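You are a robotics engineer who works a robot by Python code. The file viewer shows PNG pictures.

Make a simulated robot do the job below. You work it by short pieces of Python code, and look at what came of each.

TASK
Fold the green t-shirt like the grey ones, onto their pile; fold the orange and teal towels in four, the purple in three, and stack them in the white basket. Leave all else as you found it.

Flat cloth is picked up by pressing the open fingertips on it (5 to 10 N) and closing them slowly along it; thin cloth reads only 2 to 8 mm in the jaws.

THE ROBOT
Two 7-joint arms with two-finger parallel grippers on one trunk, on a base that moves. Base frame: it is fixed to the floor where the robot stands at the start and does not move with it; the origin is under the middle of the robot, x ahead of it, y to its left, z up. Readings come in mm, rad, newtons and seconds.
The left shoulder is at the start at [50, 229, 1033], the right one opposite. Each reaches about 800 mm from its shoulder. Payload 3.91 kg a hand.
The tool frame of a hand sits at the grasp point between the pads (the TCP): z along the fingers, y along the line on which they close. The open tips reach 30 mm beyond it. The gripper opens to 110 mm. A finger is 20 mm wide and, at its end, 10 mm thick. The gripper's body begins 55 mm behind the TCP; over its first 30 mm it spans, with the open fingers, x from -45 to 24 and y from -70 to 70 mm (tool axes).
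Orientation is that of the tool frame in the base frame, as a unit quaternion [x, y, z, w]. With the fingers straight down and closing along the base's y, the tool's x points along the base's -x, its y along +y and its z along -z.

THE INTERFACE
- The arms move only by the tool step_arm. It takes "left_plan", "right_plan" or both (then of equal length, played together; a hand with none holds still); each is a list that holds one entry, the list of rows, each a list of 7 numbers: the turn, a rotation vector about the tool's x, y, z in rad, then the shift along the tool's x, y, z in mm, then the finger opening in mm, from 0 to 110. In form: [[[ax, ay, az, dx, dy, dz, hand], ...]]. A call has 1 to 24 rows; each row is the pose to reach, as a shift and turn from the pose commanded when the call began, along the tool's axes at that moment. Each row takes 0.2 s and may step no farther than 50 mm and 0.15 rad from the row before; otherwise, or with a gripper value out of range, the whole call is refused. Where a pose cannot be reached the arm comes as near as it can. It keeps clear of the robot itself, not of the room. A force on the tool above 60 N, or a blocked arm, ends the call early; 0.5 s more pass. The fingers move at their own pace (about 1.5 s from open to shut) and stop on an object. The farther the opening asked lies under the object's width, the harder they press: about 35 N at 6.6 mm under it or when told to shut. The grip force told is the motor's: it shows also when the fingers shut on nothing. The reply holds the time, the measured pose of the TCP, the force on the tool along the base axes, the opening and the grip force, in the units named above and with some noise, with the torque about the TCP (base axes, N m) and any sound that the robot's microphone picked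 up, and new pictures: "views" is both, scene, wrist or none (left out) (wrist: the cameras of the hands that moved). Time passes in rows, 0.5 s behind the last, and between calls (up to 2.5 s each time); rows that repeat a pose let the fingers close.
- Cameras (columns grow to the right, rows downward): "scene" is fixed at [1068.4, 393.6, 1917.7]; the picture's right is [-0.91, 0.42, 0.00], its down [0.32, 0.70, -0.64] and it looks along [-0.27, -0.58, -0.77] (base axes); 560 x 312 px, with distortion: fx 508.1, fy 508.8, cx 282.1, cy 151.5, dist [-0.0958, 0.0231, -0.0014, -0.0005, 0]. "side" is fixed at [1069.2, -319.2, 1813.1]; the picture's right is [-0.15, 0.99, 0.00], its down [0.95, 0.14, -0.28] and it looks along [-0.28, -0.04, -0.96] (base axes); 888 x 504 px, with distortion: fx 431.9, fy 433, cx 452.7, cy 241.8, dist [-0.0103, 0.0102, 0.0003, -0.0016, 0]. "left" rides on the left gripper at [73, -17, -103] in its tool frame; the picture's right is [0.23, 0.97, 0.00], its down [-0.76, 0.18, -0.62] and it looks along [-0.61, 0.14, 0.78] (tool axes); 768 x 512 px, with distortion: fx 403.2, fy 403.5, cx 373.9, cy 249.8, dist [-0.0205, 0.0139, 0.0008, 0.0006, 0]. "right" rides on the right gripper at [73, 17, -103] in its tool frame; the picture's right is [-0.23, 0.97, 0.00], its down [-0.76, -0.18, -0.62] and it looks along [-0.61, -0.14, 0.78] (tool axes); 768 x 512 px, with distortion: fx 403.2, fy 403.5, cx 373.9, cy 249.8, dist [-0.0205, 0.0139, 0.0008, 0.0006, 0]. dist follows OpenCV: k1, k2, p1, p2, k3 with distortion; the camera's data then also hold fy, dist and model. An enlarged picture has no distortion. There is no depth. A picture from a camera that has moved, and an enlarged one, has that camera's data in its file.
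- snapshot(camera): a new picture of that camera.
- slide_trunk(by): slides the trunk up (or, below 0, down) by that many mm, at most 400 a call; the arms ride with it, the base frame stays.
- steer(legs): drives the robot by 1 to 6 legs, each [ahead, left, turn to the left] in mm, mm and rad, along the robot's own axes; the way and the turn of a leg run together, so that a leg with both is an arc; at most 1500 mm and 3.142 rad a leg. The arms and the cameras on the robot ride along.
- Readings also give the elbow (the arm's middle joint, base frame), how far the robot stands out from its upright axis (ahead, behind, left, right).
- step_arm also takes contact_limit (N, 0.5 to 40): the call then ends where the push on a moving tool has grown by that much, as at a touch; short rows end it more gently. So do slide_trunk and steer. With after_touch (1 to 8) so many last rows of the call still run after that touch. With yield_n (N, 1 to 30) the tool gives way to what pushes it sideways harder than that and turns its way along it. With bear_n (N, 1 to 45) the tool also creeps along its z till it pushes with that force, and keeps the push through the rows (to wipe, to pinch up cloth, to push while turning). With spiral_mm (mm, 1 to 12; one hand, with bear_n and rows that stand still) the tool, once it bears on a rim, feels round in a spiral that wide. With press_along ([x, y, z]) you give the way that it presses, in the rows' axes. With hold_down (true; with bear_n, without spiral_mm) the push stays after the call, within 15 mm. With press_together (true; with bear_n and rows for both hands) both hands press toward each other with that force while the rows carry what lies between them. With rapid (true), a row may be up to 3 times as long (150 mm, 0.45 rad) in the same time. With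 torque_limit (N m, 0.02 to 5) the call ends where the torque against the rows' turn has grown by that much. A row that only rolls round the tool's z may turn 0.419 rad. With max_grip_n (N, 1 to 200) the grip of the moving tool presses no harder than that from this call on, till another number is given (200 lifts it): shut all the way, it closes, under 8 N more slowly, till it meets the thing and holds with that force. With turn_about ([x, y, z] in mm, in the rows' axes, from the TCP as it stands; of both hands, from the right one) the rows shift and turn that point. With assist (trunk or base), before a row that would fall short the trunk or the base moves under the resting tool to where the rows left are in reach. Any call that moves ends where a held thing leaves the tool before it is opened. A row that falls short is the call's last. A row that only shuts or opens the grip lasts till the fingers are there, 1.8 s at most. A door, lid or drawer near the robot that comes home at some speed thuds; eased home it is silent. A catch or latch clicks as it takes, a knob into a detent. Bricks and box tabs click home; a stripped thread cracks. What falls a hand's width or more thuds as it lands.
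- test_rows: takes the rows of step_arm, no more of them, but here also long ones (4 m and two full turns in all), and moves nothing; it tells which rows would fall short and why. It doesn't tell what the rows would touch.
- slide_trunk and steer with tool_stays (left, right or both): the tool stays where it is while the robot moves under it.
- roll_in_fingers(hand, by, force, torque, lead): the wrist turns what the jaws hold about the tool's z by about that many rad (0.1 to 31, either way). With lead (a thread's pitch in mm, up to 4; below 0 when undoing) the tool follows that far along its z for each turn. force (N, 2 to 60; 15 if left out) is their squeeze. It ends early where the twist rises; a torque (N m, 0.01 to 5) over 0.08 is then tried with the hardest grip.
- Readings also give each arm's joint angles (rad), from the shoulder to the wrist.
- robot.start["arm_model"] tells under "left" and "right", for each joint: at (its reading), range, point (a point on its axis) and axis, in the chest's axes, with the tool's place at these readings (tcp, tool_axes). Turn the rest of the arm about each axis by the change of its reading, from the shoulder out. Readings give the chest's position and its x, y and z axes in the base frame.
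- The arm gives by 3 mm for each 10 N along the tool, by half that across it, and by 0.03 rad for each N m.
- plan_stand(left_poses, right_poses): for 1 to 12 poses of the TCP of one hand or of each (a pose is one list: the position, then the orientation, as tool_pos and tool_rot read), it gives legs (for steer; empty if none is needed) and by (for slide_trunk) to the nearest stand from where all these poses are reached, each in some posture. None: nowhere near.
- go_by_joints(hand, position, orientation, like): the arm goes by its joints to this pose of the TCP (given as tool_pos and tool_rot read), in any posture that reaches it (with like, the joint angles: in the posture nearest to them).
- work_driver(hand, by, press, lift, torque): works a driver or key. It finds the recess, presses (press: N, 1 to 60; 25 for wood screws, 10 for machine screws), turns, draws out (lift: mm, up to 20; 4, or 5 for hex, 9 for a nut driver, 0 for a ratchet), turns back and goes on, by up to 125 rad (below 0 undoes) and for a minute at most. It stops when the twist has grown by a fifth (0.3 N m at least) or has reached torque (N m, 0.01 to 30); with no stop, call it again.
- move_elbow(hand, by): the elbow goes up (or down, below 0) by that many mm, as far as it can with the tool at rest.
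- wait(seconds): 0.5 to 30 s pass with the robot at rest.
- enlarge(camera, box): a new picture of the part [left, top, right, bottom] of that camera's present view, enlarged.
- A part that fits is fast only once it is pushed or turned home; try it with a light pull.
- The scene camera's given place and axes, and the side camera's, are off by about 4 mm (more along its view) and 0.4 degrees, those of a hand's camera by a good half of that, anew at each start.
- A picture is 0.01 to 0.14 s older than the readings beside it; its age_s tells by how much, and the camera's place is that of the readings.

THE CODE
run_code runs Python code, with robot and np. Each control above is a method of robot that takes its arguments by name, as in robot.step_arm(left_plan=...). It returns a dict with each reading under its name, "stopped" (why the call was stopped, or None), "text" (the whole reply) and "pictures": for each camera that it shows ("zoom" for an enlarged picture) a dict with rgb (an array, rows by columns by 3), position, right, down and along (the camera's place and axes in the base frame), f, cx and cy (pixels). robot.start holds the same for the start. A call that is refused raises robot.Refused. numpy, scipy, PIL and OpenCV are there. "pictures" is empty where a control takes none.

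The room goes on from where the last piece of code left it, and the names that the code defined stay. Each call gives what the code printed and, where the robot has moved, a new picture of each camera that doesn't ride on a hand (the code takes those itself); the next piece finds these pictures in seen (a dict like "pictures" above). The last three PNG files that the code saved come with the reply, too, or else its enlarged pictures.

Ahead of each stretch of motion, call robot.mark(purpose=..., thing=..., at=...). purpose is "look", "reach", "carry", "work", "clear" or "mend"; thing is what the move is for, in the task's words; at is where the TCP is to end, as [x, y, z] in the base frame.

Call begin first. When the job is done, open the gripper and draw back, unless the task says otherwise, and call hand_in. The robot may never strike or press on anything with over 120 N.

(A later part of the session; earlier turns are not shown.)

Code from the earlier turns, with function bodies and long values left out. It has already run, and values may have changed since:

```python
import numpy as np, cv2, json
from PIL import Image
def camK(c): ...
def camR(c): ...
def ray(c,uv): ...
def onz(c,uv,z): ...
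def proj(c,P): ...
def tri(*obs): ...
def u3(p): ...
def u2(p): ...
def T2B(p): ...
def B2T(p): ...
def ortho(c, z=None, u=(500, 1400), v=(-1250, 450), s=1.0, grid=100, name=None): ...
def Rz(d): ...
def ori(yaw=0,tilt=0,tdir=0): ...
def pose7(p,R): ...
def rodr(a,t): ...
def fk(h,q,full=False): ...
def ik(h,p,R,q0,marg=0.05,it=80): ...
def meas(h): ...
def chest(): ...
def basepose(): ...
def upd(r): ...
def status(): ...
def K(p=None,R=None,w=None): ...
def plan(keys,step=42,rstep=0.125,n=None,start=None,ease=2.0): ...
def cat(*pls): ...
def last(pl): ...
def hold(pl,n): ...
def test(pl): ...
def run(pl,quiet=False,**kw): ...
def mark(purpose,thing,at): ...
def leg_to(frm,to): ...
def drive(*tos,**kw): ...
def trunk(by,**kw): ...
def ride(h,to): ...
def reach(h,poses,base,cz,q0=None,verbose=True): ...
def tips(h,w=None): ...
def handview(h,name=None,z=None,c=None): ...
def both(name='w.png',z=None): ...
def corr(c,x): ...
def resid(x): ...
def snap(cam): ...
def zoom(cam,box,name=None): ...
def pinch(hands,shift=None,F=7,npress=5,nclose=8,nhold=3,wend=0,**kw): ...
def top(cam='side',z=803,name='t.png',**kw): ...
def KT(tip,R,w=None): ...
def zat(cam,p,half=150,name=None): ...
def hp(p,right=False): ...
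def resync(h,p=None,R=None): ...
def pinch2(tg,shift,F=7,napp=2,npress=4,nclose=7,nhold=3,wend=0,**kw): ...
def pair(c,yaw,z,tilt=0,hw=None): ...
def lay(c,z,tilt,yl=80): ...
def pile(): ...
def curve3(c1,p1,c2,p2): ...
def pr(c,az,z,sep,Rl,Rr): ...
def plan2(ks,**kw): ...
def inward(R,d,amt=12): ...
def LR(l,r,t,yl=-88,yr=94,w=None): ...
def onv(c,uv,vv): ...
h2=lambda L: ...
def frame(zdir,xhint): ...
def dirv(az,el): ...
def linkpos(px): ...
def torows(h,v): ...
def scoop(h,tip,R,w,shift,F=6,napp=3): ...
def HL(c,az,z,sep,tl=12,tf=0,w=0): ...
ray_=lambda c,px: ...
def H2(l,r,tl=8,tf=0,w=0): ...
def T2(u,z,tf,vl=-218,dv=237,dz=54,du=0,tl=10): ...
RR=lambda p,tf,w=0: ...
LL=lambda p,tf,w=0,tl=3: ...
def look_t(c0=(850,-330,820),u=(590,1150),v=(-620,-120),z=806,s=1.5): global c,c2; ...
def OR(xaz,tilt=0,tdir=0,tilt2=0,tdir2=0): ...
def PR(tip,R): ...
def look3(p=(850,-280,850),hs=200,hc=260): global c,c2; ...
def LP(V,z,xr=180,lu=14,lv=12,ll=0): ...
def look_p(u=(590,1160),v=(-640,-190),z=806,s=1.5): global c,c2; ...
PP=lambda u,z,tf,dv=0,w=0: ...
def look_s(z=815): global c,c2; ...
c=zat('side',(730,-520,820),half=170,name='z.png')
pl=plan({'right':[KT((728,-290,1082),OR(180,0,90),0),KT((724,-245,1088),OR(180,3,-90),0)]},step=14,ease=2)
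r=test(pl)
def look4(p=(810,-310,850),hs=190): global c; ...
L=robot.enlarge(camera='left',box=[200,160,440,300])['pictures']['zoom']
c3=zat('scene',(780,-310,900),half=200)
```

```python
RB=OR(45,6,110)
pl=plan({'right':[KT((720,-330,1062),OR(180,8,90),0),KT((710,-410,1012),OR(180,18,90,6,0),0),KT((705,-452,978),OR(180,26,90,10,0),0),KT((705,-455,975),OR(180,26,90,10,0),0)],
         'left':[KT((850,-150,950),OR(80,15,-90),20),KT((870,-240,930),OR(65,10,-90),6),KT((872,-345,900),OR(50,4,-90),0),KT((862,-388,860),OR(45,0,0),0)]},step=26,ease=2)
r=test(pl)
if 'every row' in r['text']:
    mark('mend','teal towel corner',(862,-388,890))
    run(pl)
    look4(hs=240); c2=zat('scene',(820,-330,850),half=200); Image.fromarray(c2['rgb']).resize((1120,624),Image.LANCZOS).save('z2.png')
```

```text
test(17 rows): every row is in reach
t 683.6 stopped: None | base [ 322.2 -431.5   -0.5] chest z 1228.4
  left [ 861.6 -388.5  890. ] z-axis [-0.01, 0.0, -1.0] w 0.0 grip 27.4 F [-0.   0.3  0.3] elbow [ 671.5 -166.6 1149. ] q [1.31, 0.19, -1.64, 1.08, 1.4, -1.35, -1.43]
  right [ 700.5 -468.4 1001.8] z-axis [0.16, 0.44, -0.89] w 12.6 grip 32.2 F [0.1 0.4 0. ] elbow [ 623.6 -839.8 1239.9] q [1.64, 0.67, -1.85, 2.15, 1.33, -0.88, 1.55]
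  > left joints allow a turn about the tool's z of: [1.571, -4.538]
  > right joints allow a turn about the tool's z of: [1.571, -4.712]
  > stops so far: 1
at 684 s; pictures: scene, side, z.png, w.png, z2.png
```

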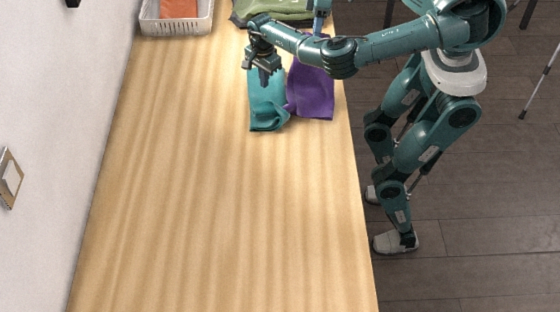

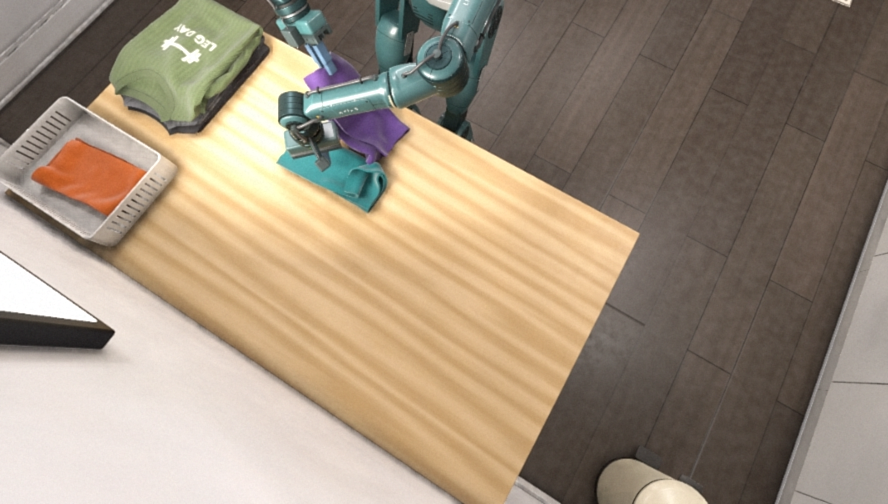

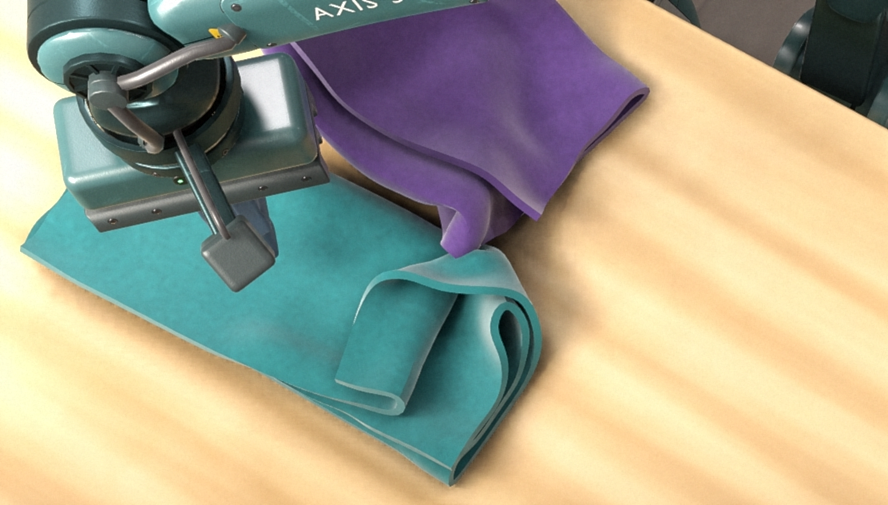

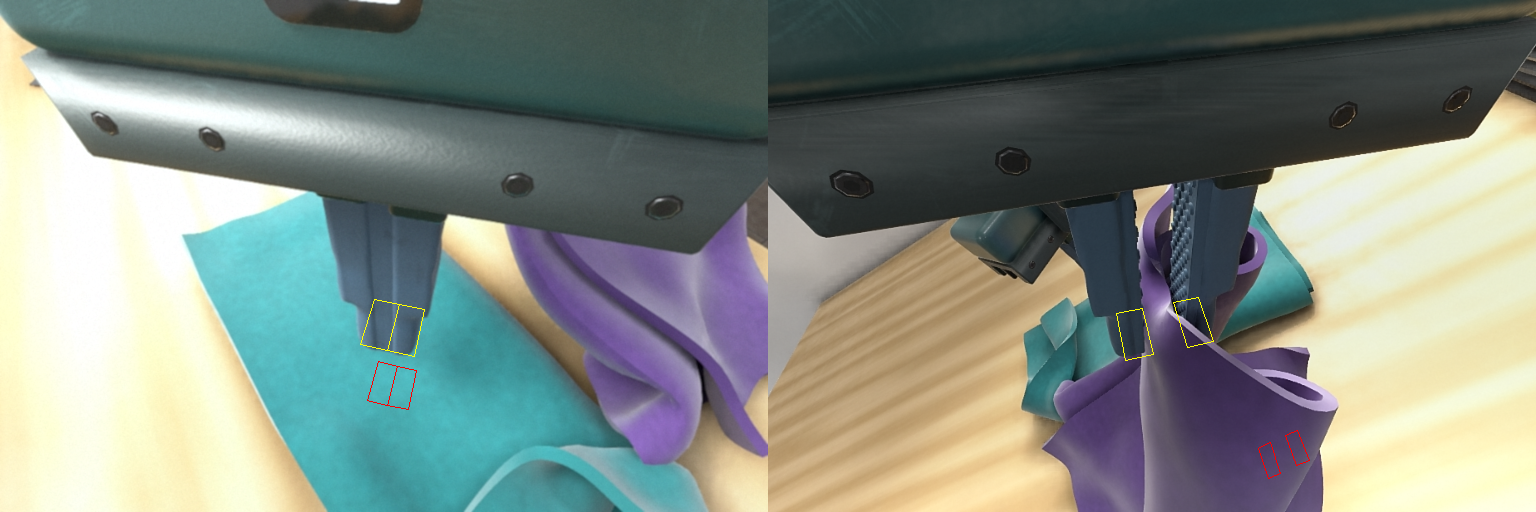

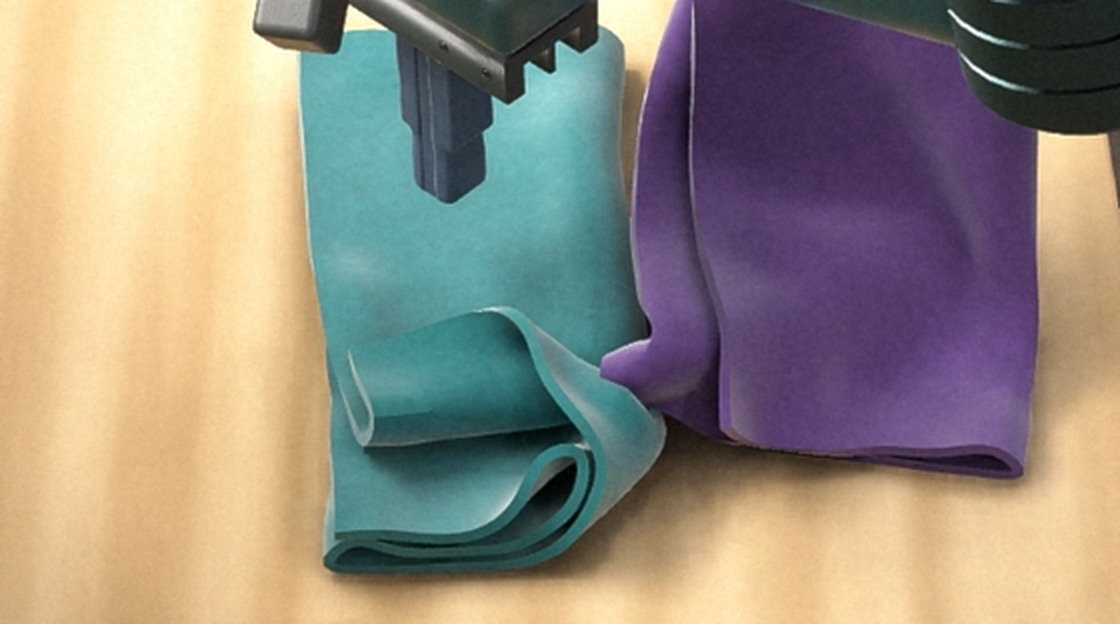

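```python
print('peak',B2T(tri((c,(385,274)),(c2,(500/2,310/2)))[0]),'B',B2T(tri((c,(337,382)),(c2,(349/2,350/2)))[0]),'cone',B2T(tri((c,(508,305)),(c2,(568/2,448/2)))[0]))
RB=OR(45,0,0)
p1=plan({'left':[KT((860,-378,836),RB,0),KT((856,-335,835),RB,0),KT((848,-285,834),OR(48,5,-90),0),KT((836,-238,834),OR(52,10,-90),0),KT((835,-200,862),OR(58,16,-90),0),KT((860,-165,915),OR(68,22,-90),0)]},step=17)
r=test(p1)
if 'every row' in r['text']:
    mark('mend','teal towel corner',(836,-238,864))
    run(p1)
    look4(hs=240); c2=zat('scene',(820,-330,850),half=200); Image.fromarray(c2['rgb']).resize((1120,624),Image.LANCZOS).save('z2.png')
```

```text
peak [ 840.1 -325.2  857.5] B [ 896.6 -320.2  842.4] cone [ 818.1 -265.6  847.1]
test(20 rows): every row is in reach
t 687.9 stopped: None | base [ 322.1 -431.3   -0.5] chest z 1229.1
  left [ 860.  -154.5  942.6] z-axis [-0.0, -0.37, -0.93] w 0.0 grip 27.3 F [0.  0.  0.2] elbow [ 582.3   19.3 1166.1] q [1.26, 0.87, -1.42, 1.28, 1.77, -1.28, -1.62]
  right [ 700.5 -468.5 1001.8] z-axis [0.16, 0.44, -0.89] w 12.6 grip 32.2 F [0.  0.2 0. ] elbow [ 623.6 -839.8 1239.9] q [1.64, 0.67, -1.85, 2.15, 1.33, -0.88, 1.55]
  > left joints allow a turn about the tool's z of: [1.396, -4.712]
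  > stops so far: 1
at 688 s; pictures: scene, side, z.png, w.png, z2.png
```

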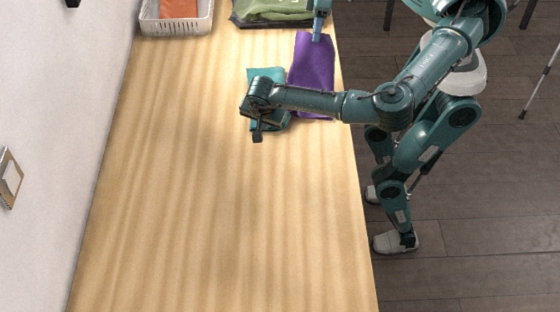

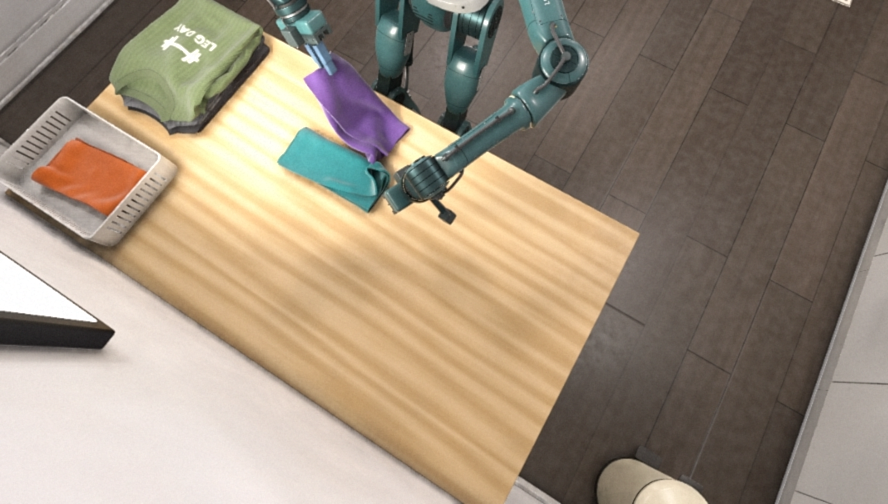

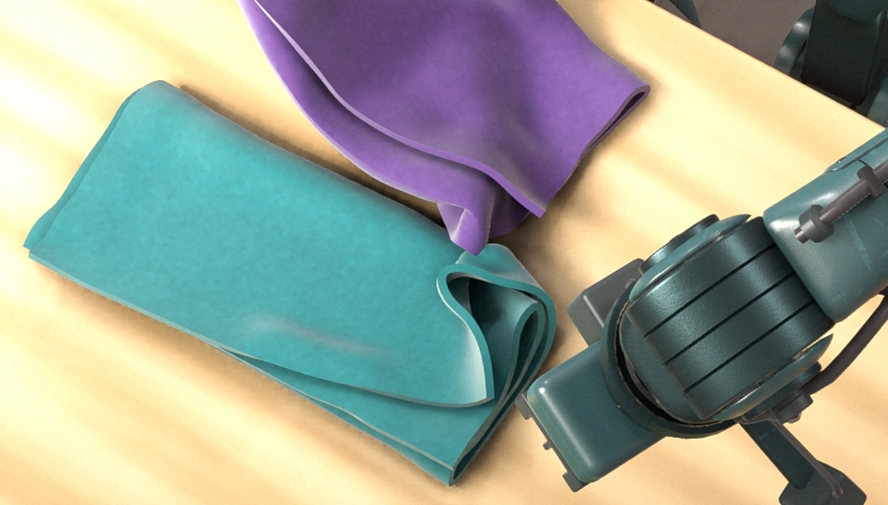

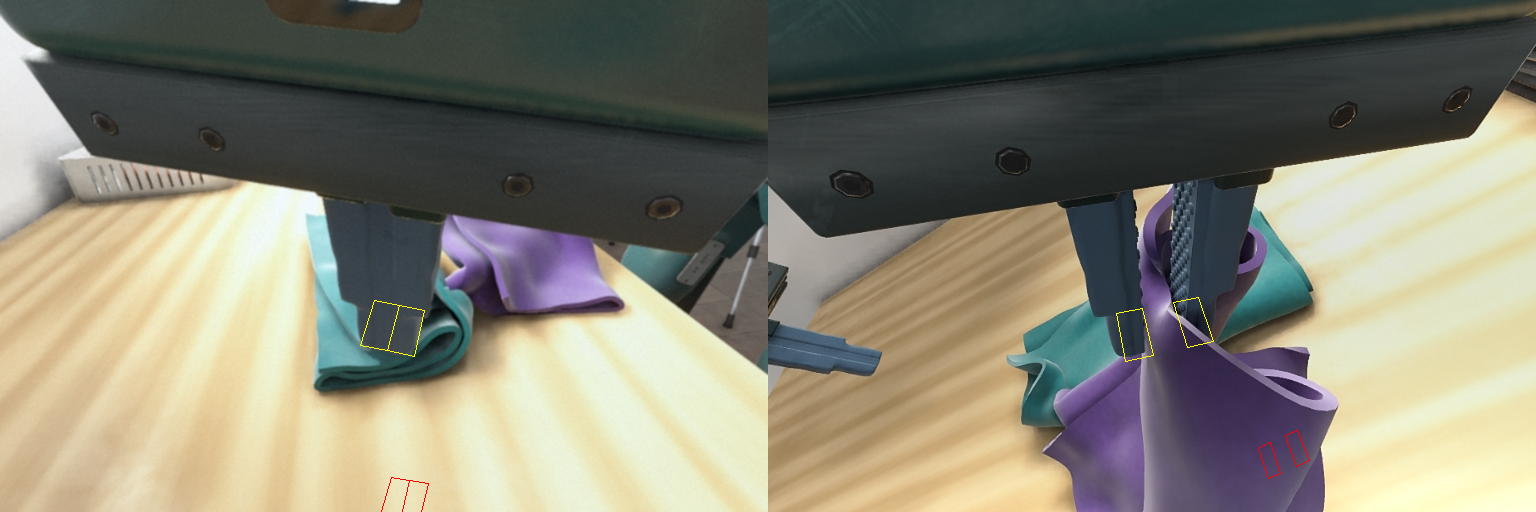

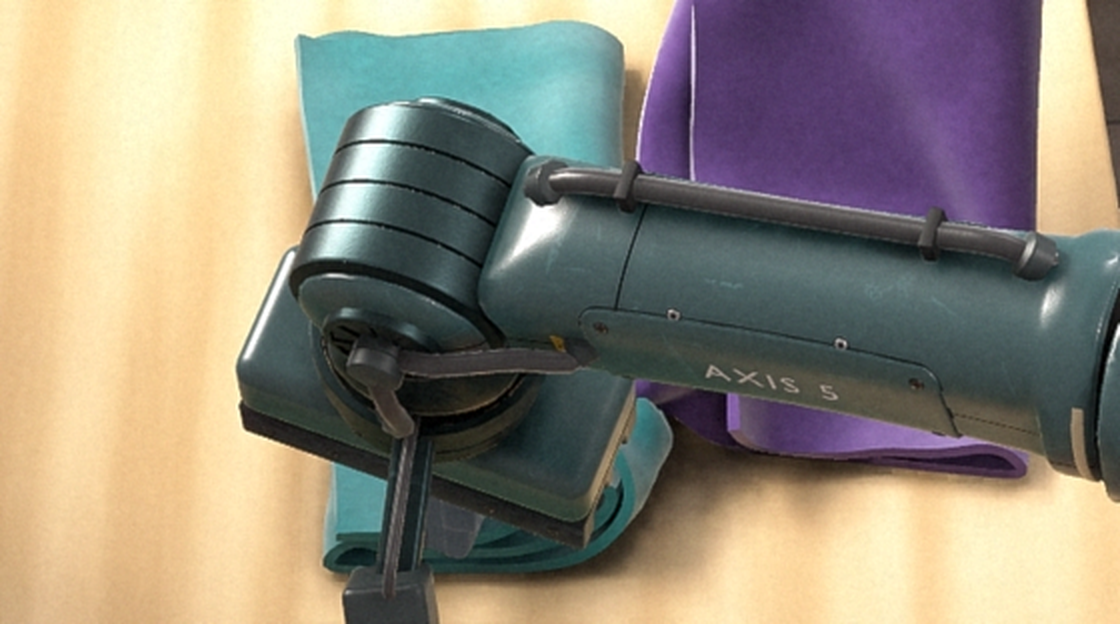

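```python
Lk=np.array([812,-283.])
SP=lambda a,z=1086,lv=0:KT((*(Lk+80*dirv(a,0)[:2]),z),OR(a,lv,90),0)
ksr=[KT((712,-400,1025),OR(180,18,90,6,0),0),KT((728,-315,1078),OR(180,6,90),0),SP(200,1088,4),SP(235,1090,4),SP(270,1090,4)]
ksl=[KT((868,-140,925),OR(85,20,-90),10),KT((872,-115,935),OR(105,18,-90),20),KT((872,-100,940),OR(120,18,-90),30),KT((870,-92,942),OR(140,18,-90),45),KT((868,-88,942),OR(160,18,-90),60)]
pl=plan({'right':ksr,'left':ksl},step=26,rstep=0.12,ease=2)
r=test(pl)
if 'every row' in r['text']:
    mark('carry','purple towel',(812,-363,1120))
    run(pl,max_grip_n=200)
    look4(hs=220); c2=zat('scene',(820,-330,870),half=230); Image.fromarray(c2['rgb']).resize((1120,624),Image.LANCZOS).save('z2.png')
```

```text
test(23 rows): every row is in reach
t 693.0 stopped: None | base [ 322.1 -431.3   -0.5] chest z 1228.6
  left [868.5 -78.8 970.2] z-axis [0.0, -0.31, -0.95] w 60.2 grip 0.1 F [0.1 0.1 0.3] elbow [ 574.2   30.9 1189. ] q [1.37, 0.92, -1.49, 1.16, 1.8, -1.38, -0.16]
  right [ 812.6 -365.8 1120. ] z-axis [0.0, 0.07, -1.0] w 10.9 grip 25.6 F [-0.   0.3 -0.4] elbow [ 674.9 -645.2 1283.9] q [1.75, 0.01, -1.57, 1.17, 1.76, -1.58, -0.41]
  > left joints allow a turn about the tool's z of: [2.793, -3.142]
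  > right joints allow a turn about the tool's z of: [3.491, -2.618]
  > stops so far: 1
at 693 s; pictures: scene, side, z.png, w.png, z2.png
```

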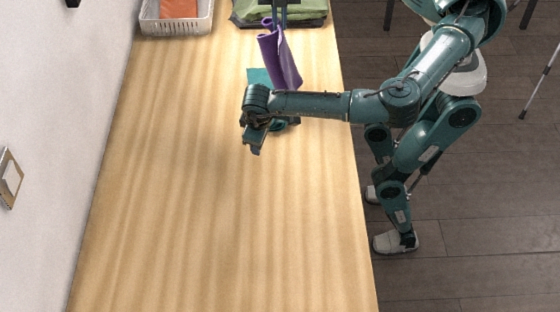

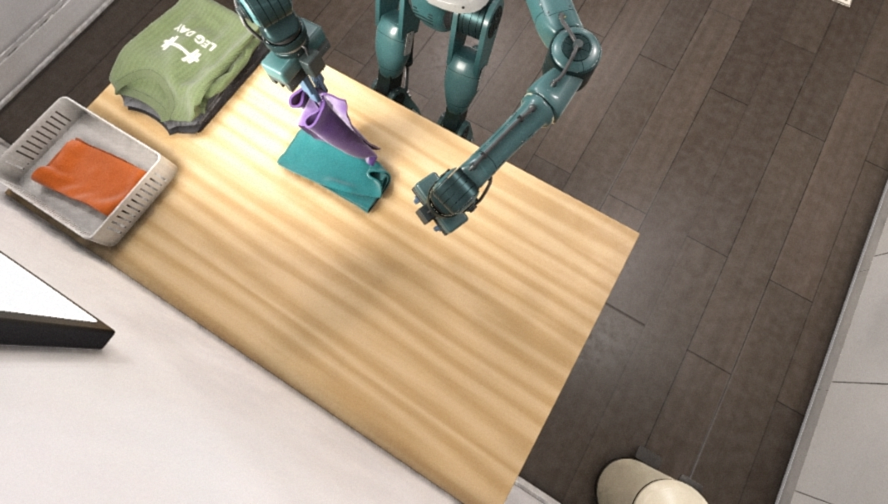

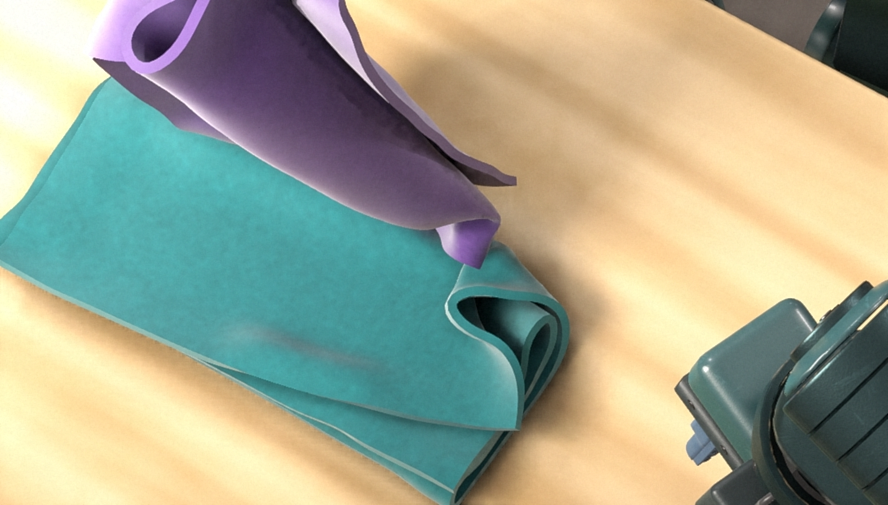

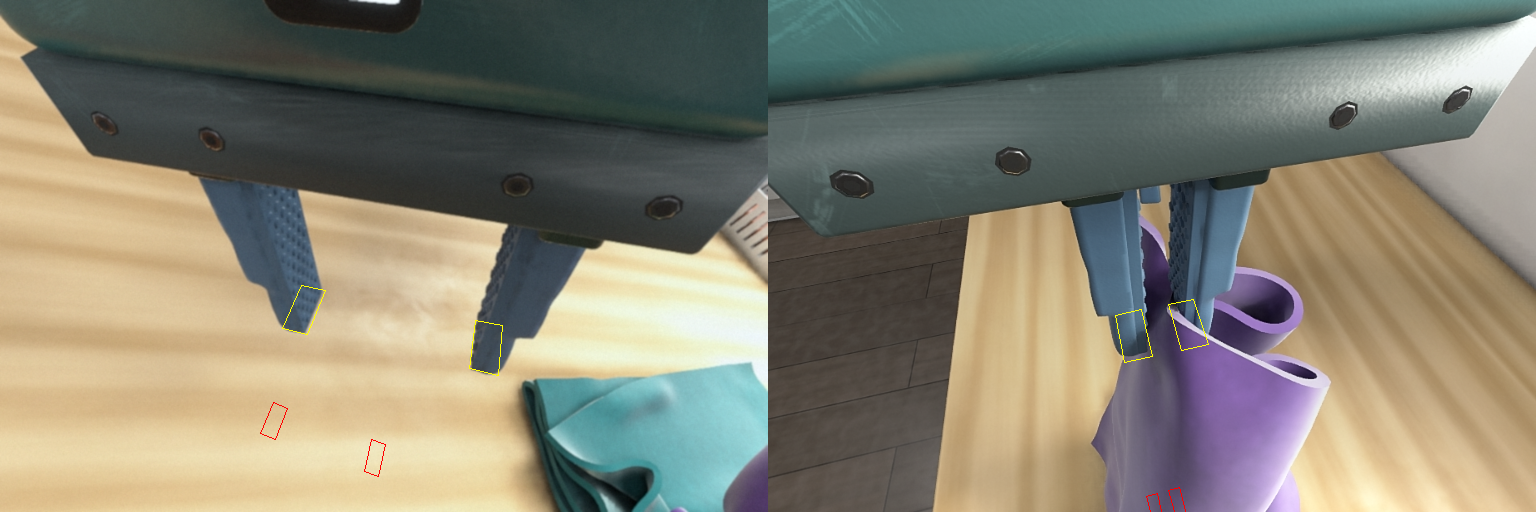

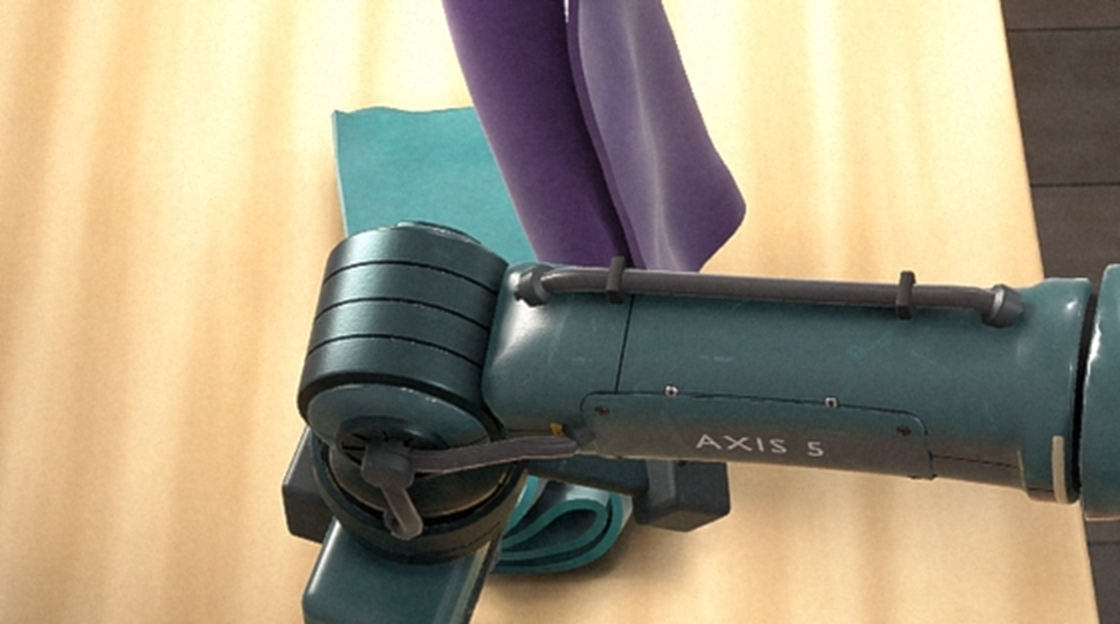

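```python
Lk=np.array([815,-275.])
ksr=[SP(285,1106,3),SP(320,1110,2),SP(360,1110,0)]
pl=plan({'right':ksr},step=18,rstep=0.11,ease=2)
r=test(pl)
if 'every row' in r['text']:
    mark('carry','purple towel',(895,-275,1140))
    run(pl,max_grip_n=200)
    look4(p=(840,-300,880),hs=260); c2=zat('scene',(840,-300,890),half=250); Image.fromarray(c2['rgb']).resize((1120,624),Image.LANCZOS).save('z2.png')
```

```text
test(17 rows): right hand would fall short: row 10, 11, 12, 13, 14, 15, 16, 17 (row 10: joint 2 at its end (1 is at the shoulder); short by 7.0 mm and 0.087 rad; no clear posture reaches the last pose from here; it does with the base 71.0 mm ahead and 71.0 to the left; it does with the tool turned by [0.192, -0.489, 0.0] rad about the base axes; with assist the robot looks for a place from which the rows are in reach)
at 693 s; pictures: scene, side
```

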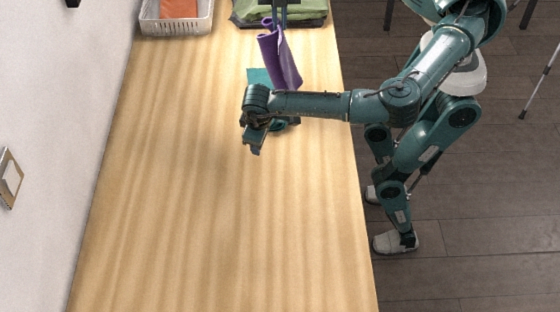

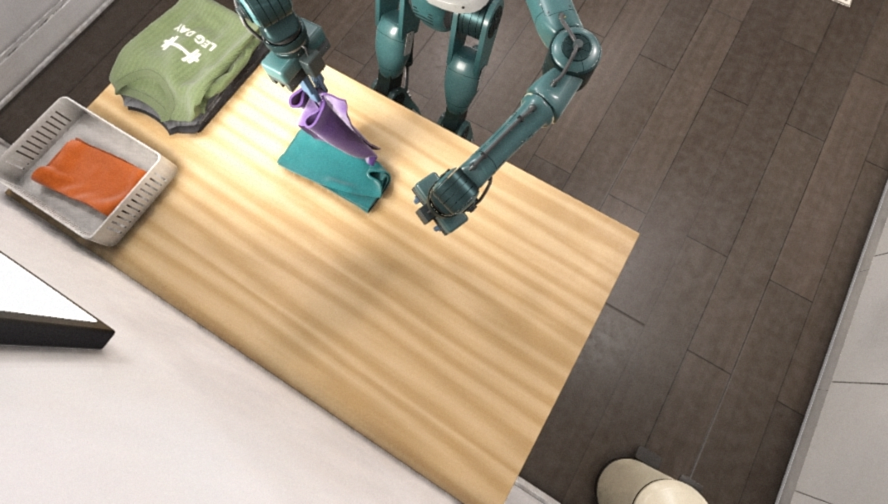

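```python
mark('carry','purple towel',(895,-275,1140))
drive((420,-375,0),tool_stays='both')
pl=plan({'right':ksr},step=18,rstep=0.11,ease=2)
r=test(pl)
if 'every row' in r['text']:
    run(pl,max_grip_n=200)
    look4(p=(840,-300,880),hs=260); c2=zat('scene',(840,-300,890),half=250); Image.fromarray(c2['rgb']).resize((1120,624),Image.LANCZOS).save('z2.png')
```

```text
t 696.6 stopped: None | base [ 418.1 -375.8    0. ] chest z 1229.0
  left [865.9 -79.4 969.7] z-axis [0.0, -0.31, -0.95] w 60.2 grip 0.1 F [0.1 0.2 0.3] elbow [ 609.2  128.9 1196.9] q [1.34, 1.15, -1.53, 1.74, 1.72, -1.25, 0.18]
  right [ 810.3 -366.1 1120.5] z-axis [-0.0, 0.07, -1.0] w 10.9 grip 26.2 F [-0.1  0.4 -0.2] elbow [ 763.5 -676.4 1292.1] q [1.78, 0.3, -1.55, 1.77, 1.79, -1.54, -0.09]
  > stops so far: 1
test(17 rows): every row is in reach
t 700.7 stopped: None | base [ 418.2 -375.7    0. ] chest z 1228.7
  left [866.2 -79.3 969.9] z-axis [0.0, -0.31, -0.95] w 60.2 grip 0.1 F [0.1 0.2 0.2] elbow [ 609.2  128.9 1196.9] q [1.34, 1.15, -1.53, 1.74, 1.72, -1.25, 0.18]
  right [ 895.  -274.4 1139.6] z-axis [-0.0, 0.0, -1.0] w 7.0 grip 12.4 F [-0.1  0.5 -0.3] elbow [ 767.9 -543.7 1285.9] q [1.76, -0.13, -1.49, 1.04, 1.71, -1.7, -1.95]
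  > right joints allow a turn about the tool's z of: [5.061, -1.047]
  > stops so far: 1
at 702 s; pictures: scene, side, z.png, w.png, z2.png
```

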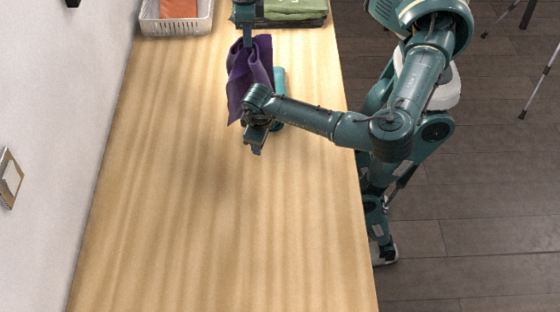

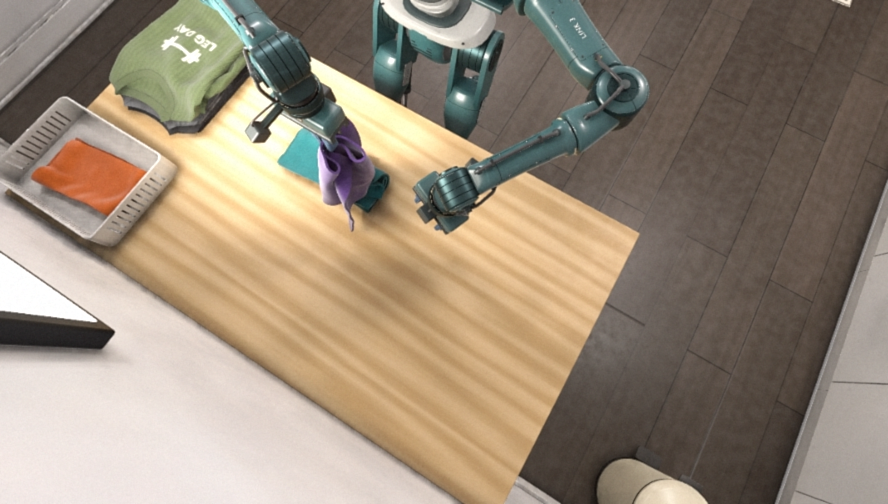

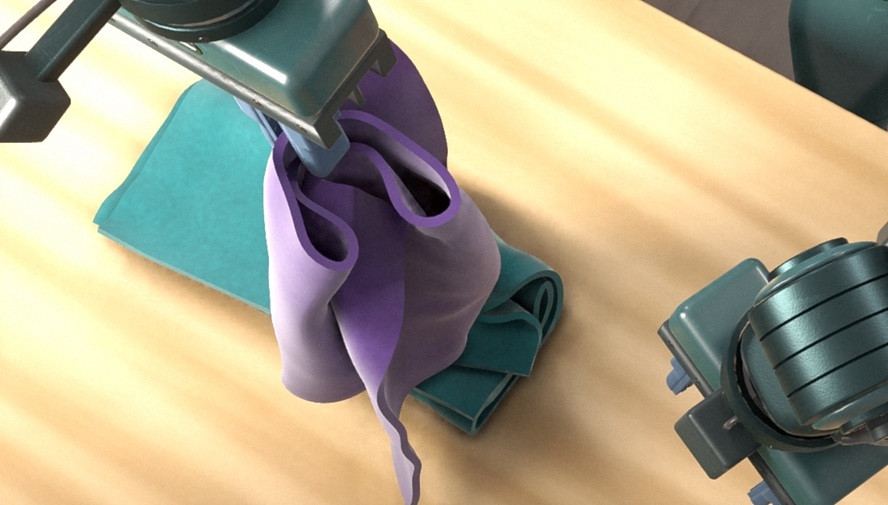

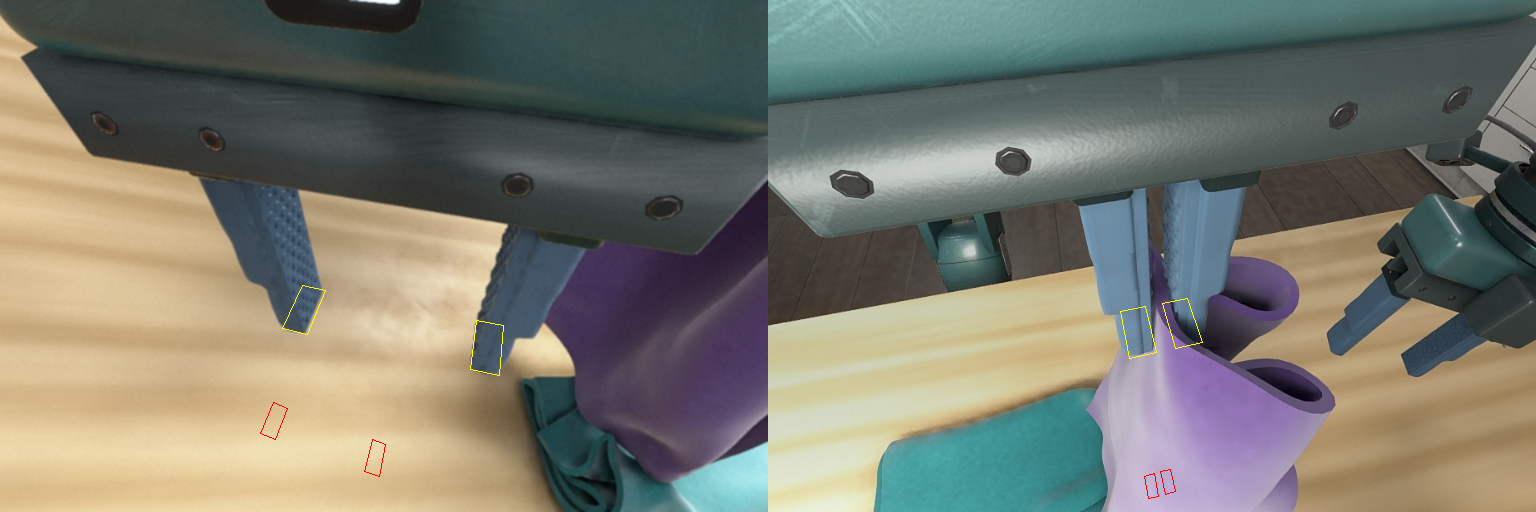

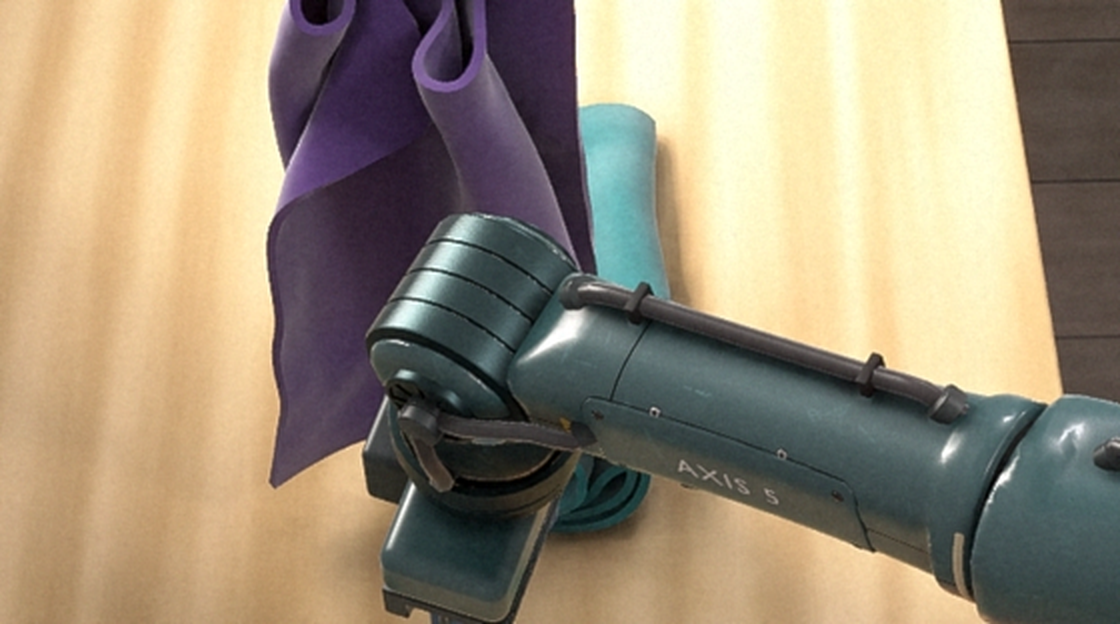

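```python
SL=lambda u,v,z,lv:KT((u,v,z),OR(360,lv,90),0)
pl=plan({'right':[SL(892,-303,1104,2),SL(890,-330,1066,6),SL(886,-400,1000,14),SL(880,-475,922,20),SL(873,-530,862,24)]},step=20,ease=2)
r=test(pl)
def look5(z=820):
    global c,c2
    c=zat('side',(870,-410,830),half=330,name='z.png'); c2=zat('scene',(870,-410,830),half=300)
    a=ortho(c,z=z,u=(720,1040),v=(-620,-200),s=1.8,grid=50); b=ortho(c2,z=z,u=(720,1040),v=(-620,-200),s=1.8,grid=50); Image.fromarray(np.hstack([a,b])).save('t.png'); both('w.png')
if 'every row' in r['text']:
    mark('carry','purple towel',(873,-545,888))
    run(pl,max_grip_n=200)
    look5()
```

```text
test(21 rows): every row is in reach
t 708.0 stopped: None | base [ 418.2 -375.7    0. ] chest z 1228.0
  left [866.2 -79.3 969.9] z-axis [0.0, -0.31, -0.95] w 60.2 grip 0.1 F [0.2 0.4 0.3] elbow [ 609.2  128.9 1196.9] q [1.35, 1.15, -1.53, 1.74, 1.72, -1.25, 0.18]
  right [ 872.7 -541.1  888.9] z-axis [-0.0, 0.41, -0.91] w 6.6 grip 11.6 F [-0.2  0.4  0.8] elbow [ 669.6 -825.  1141.9] q [1.16, 0.86, -1.55, 1.68, 1.59, -1.02, -2.41]
  > right joints allow a turn about the tool's z of: [5.411, -0.524]
  > stops so far: 1
at 708 s; pictures: scene, side, z.png, t.png, w.png
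```

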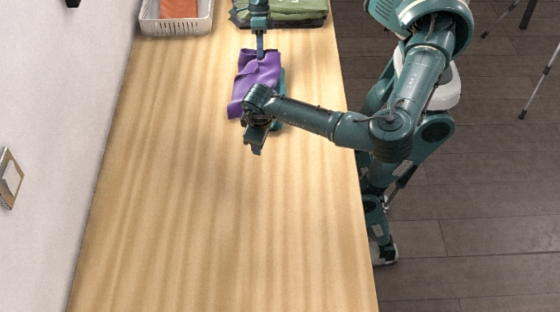

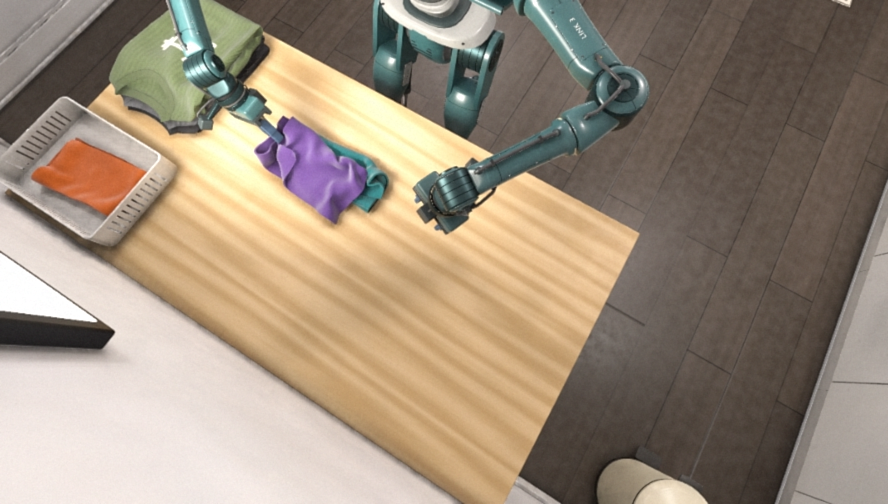

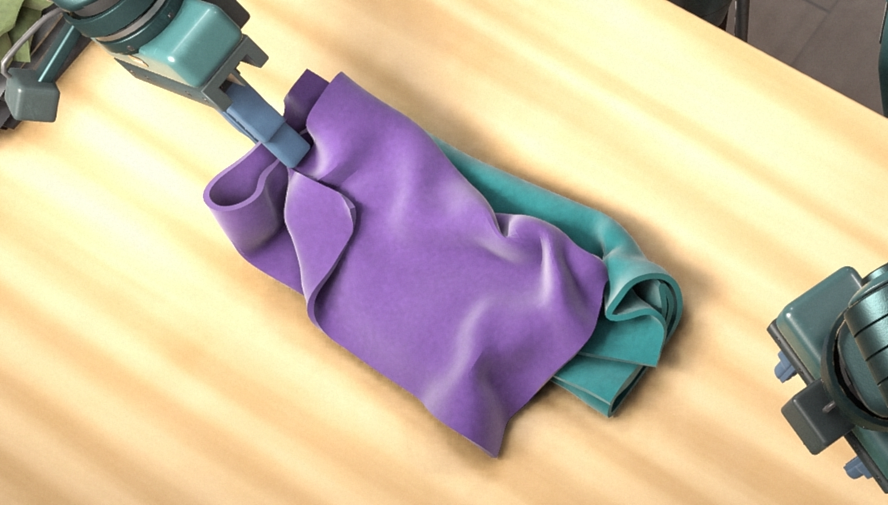

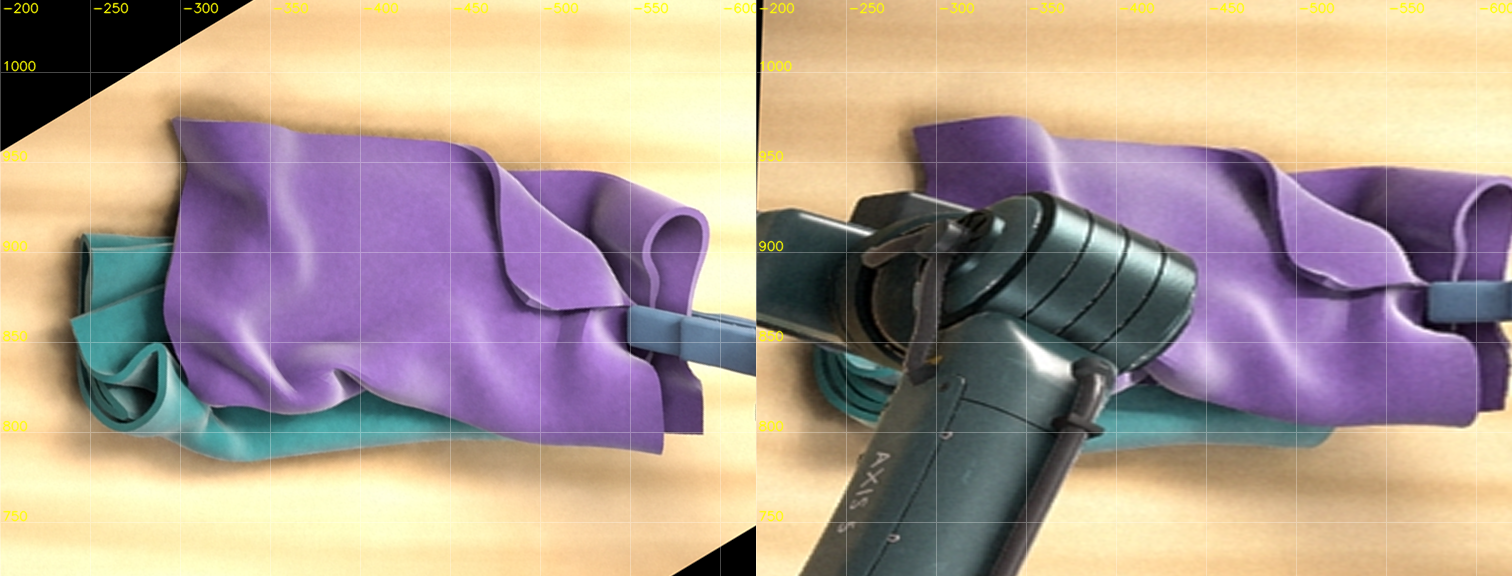

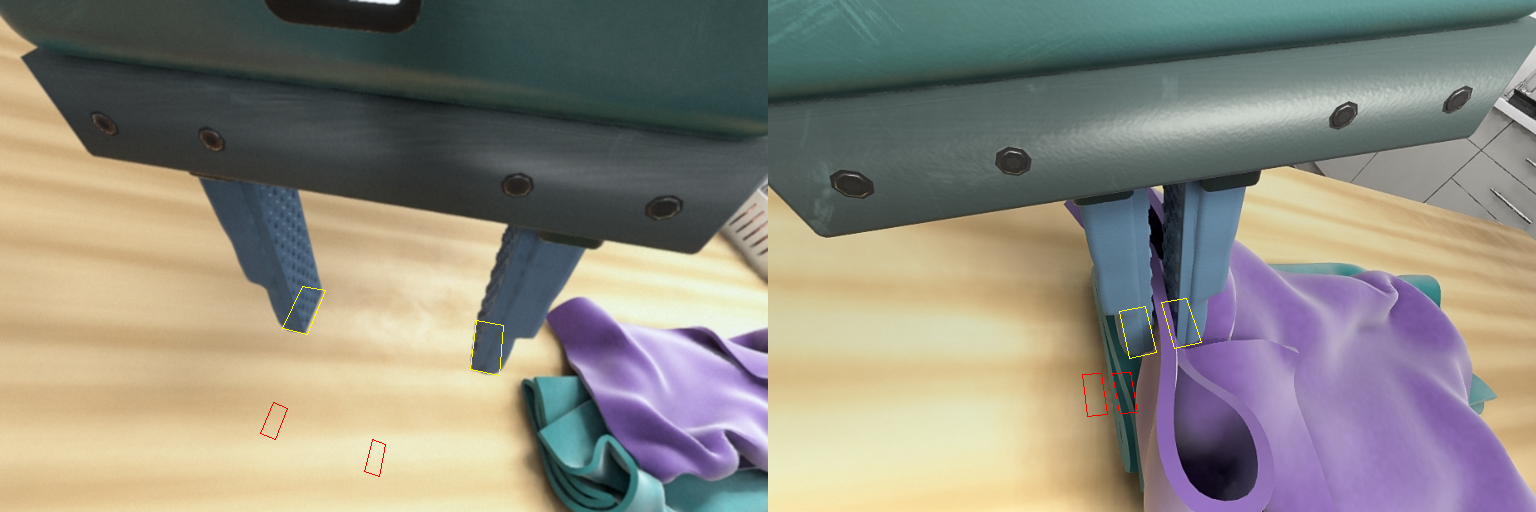

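```python
SL=lambda u,v,z,lv,w=0,xa=360:KT((u,v,z),OR(xa,lv,90),w)
p1=plan({'right':[SL(873,-505,900,22),SL(873,-462,935,20),SL(870,-468,900,22),SL(867,-492,858,25),SL(866,-506,838,26)]},step=16,ease=1.5)
r=test(p1)
if 'every row' in r['text']:
    mark('carry','purple towel',(866,-519,865))
    run(p1,max_grip_n=200)
    look5()
```

```text
test(15 rows): every row is in reach
t 711.3 stopped: None | base [ 417.9 -375.6    0. ] chest z 1228.3
  left [866.  -79.3 969.9] z-axis [0.0, -0.31, -0.95] w 60.2 grip 0.0 F [0.1 0.3 0.5] elbow [ 609.2  128.9 1196.9] q [1.35, 1.15, -1.53, 1.74, 1.72, -1.25, 0.18]
  right [ 865.6 -518.   865.7] z-axis [0.0, 0.44, -0.9] w 7.1 grip 13.3 F [-0.1  0.2  5. ] elbow [ 672.9 -815.1 1124.9] q [1.1, 0.81, -1.54, 1.66, 1.56, -0.95, -2.4]
  > right joints allow a turn about the tool's z of: [5.411, -0.524]
  > stops so far: 1
at 711 s; pictures: scene, side, z.png, t.png, w.png
```

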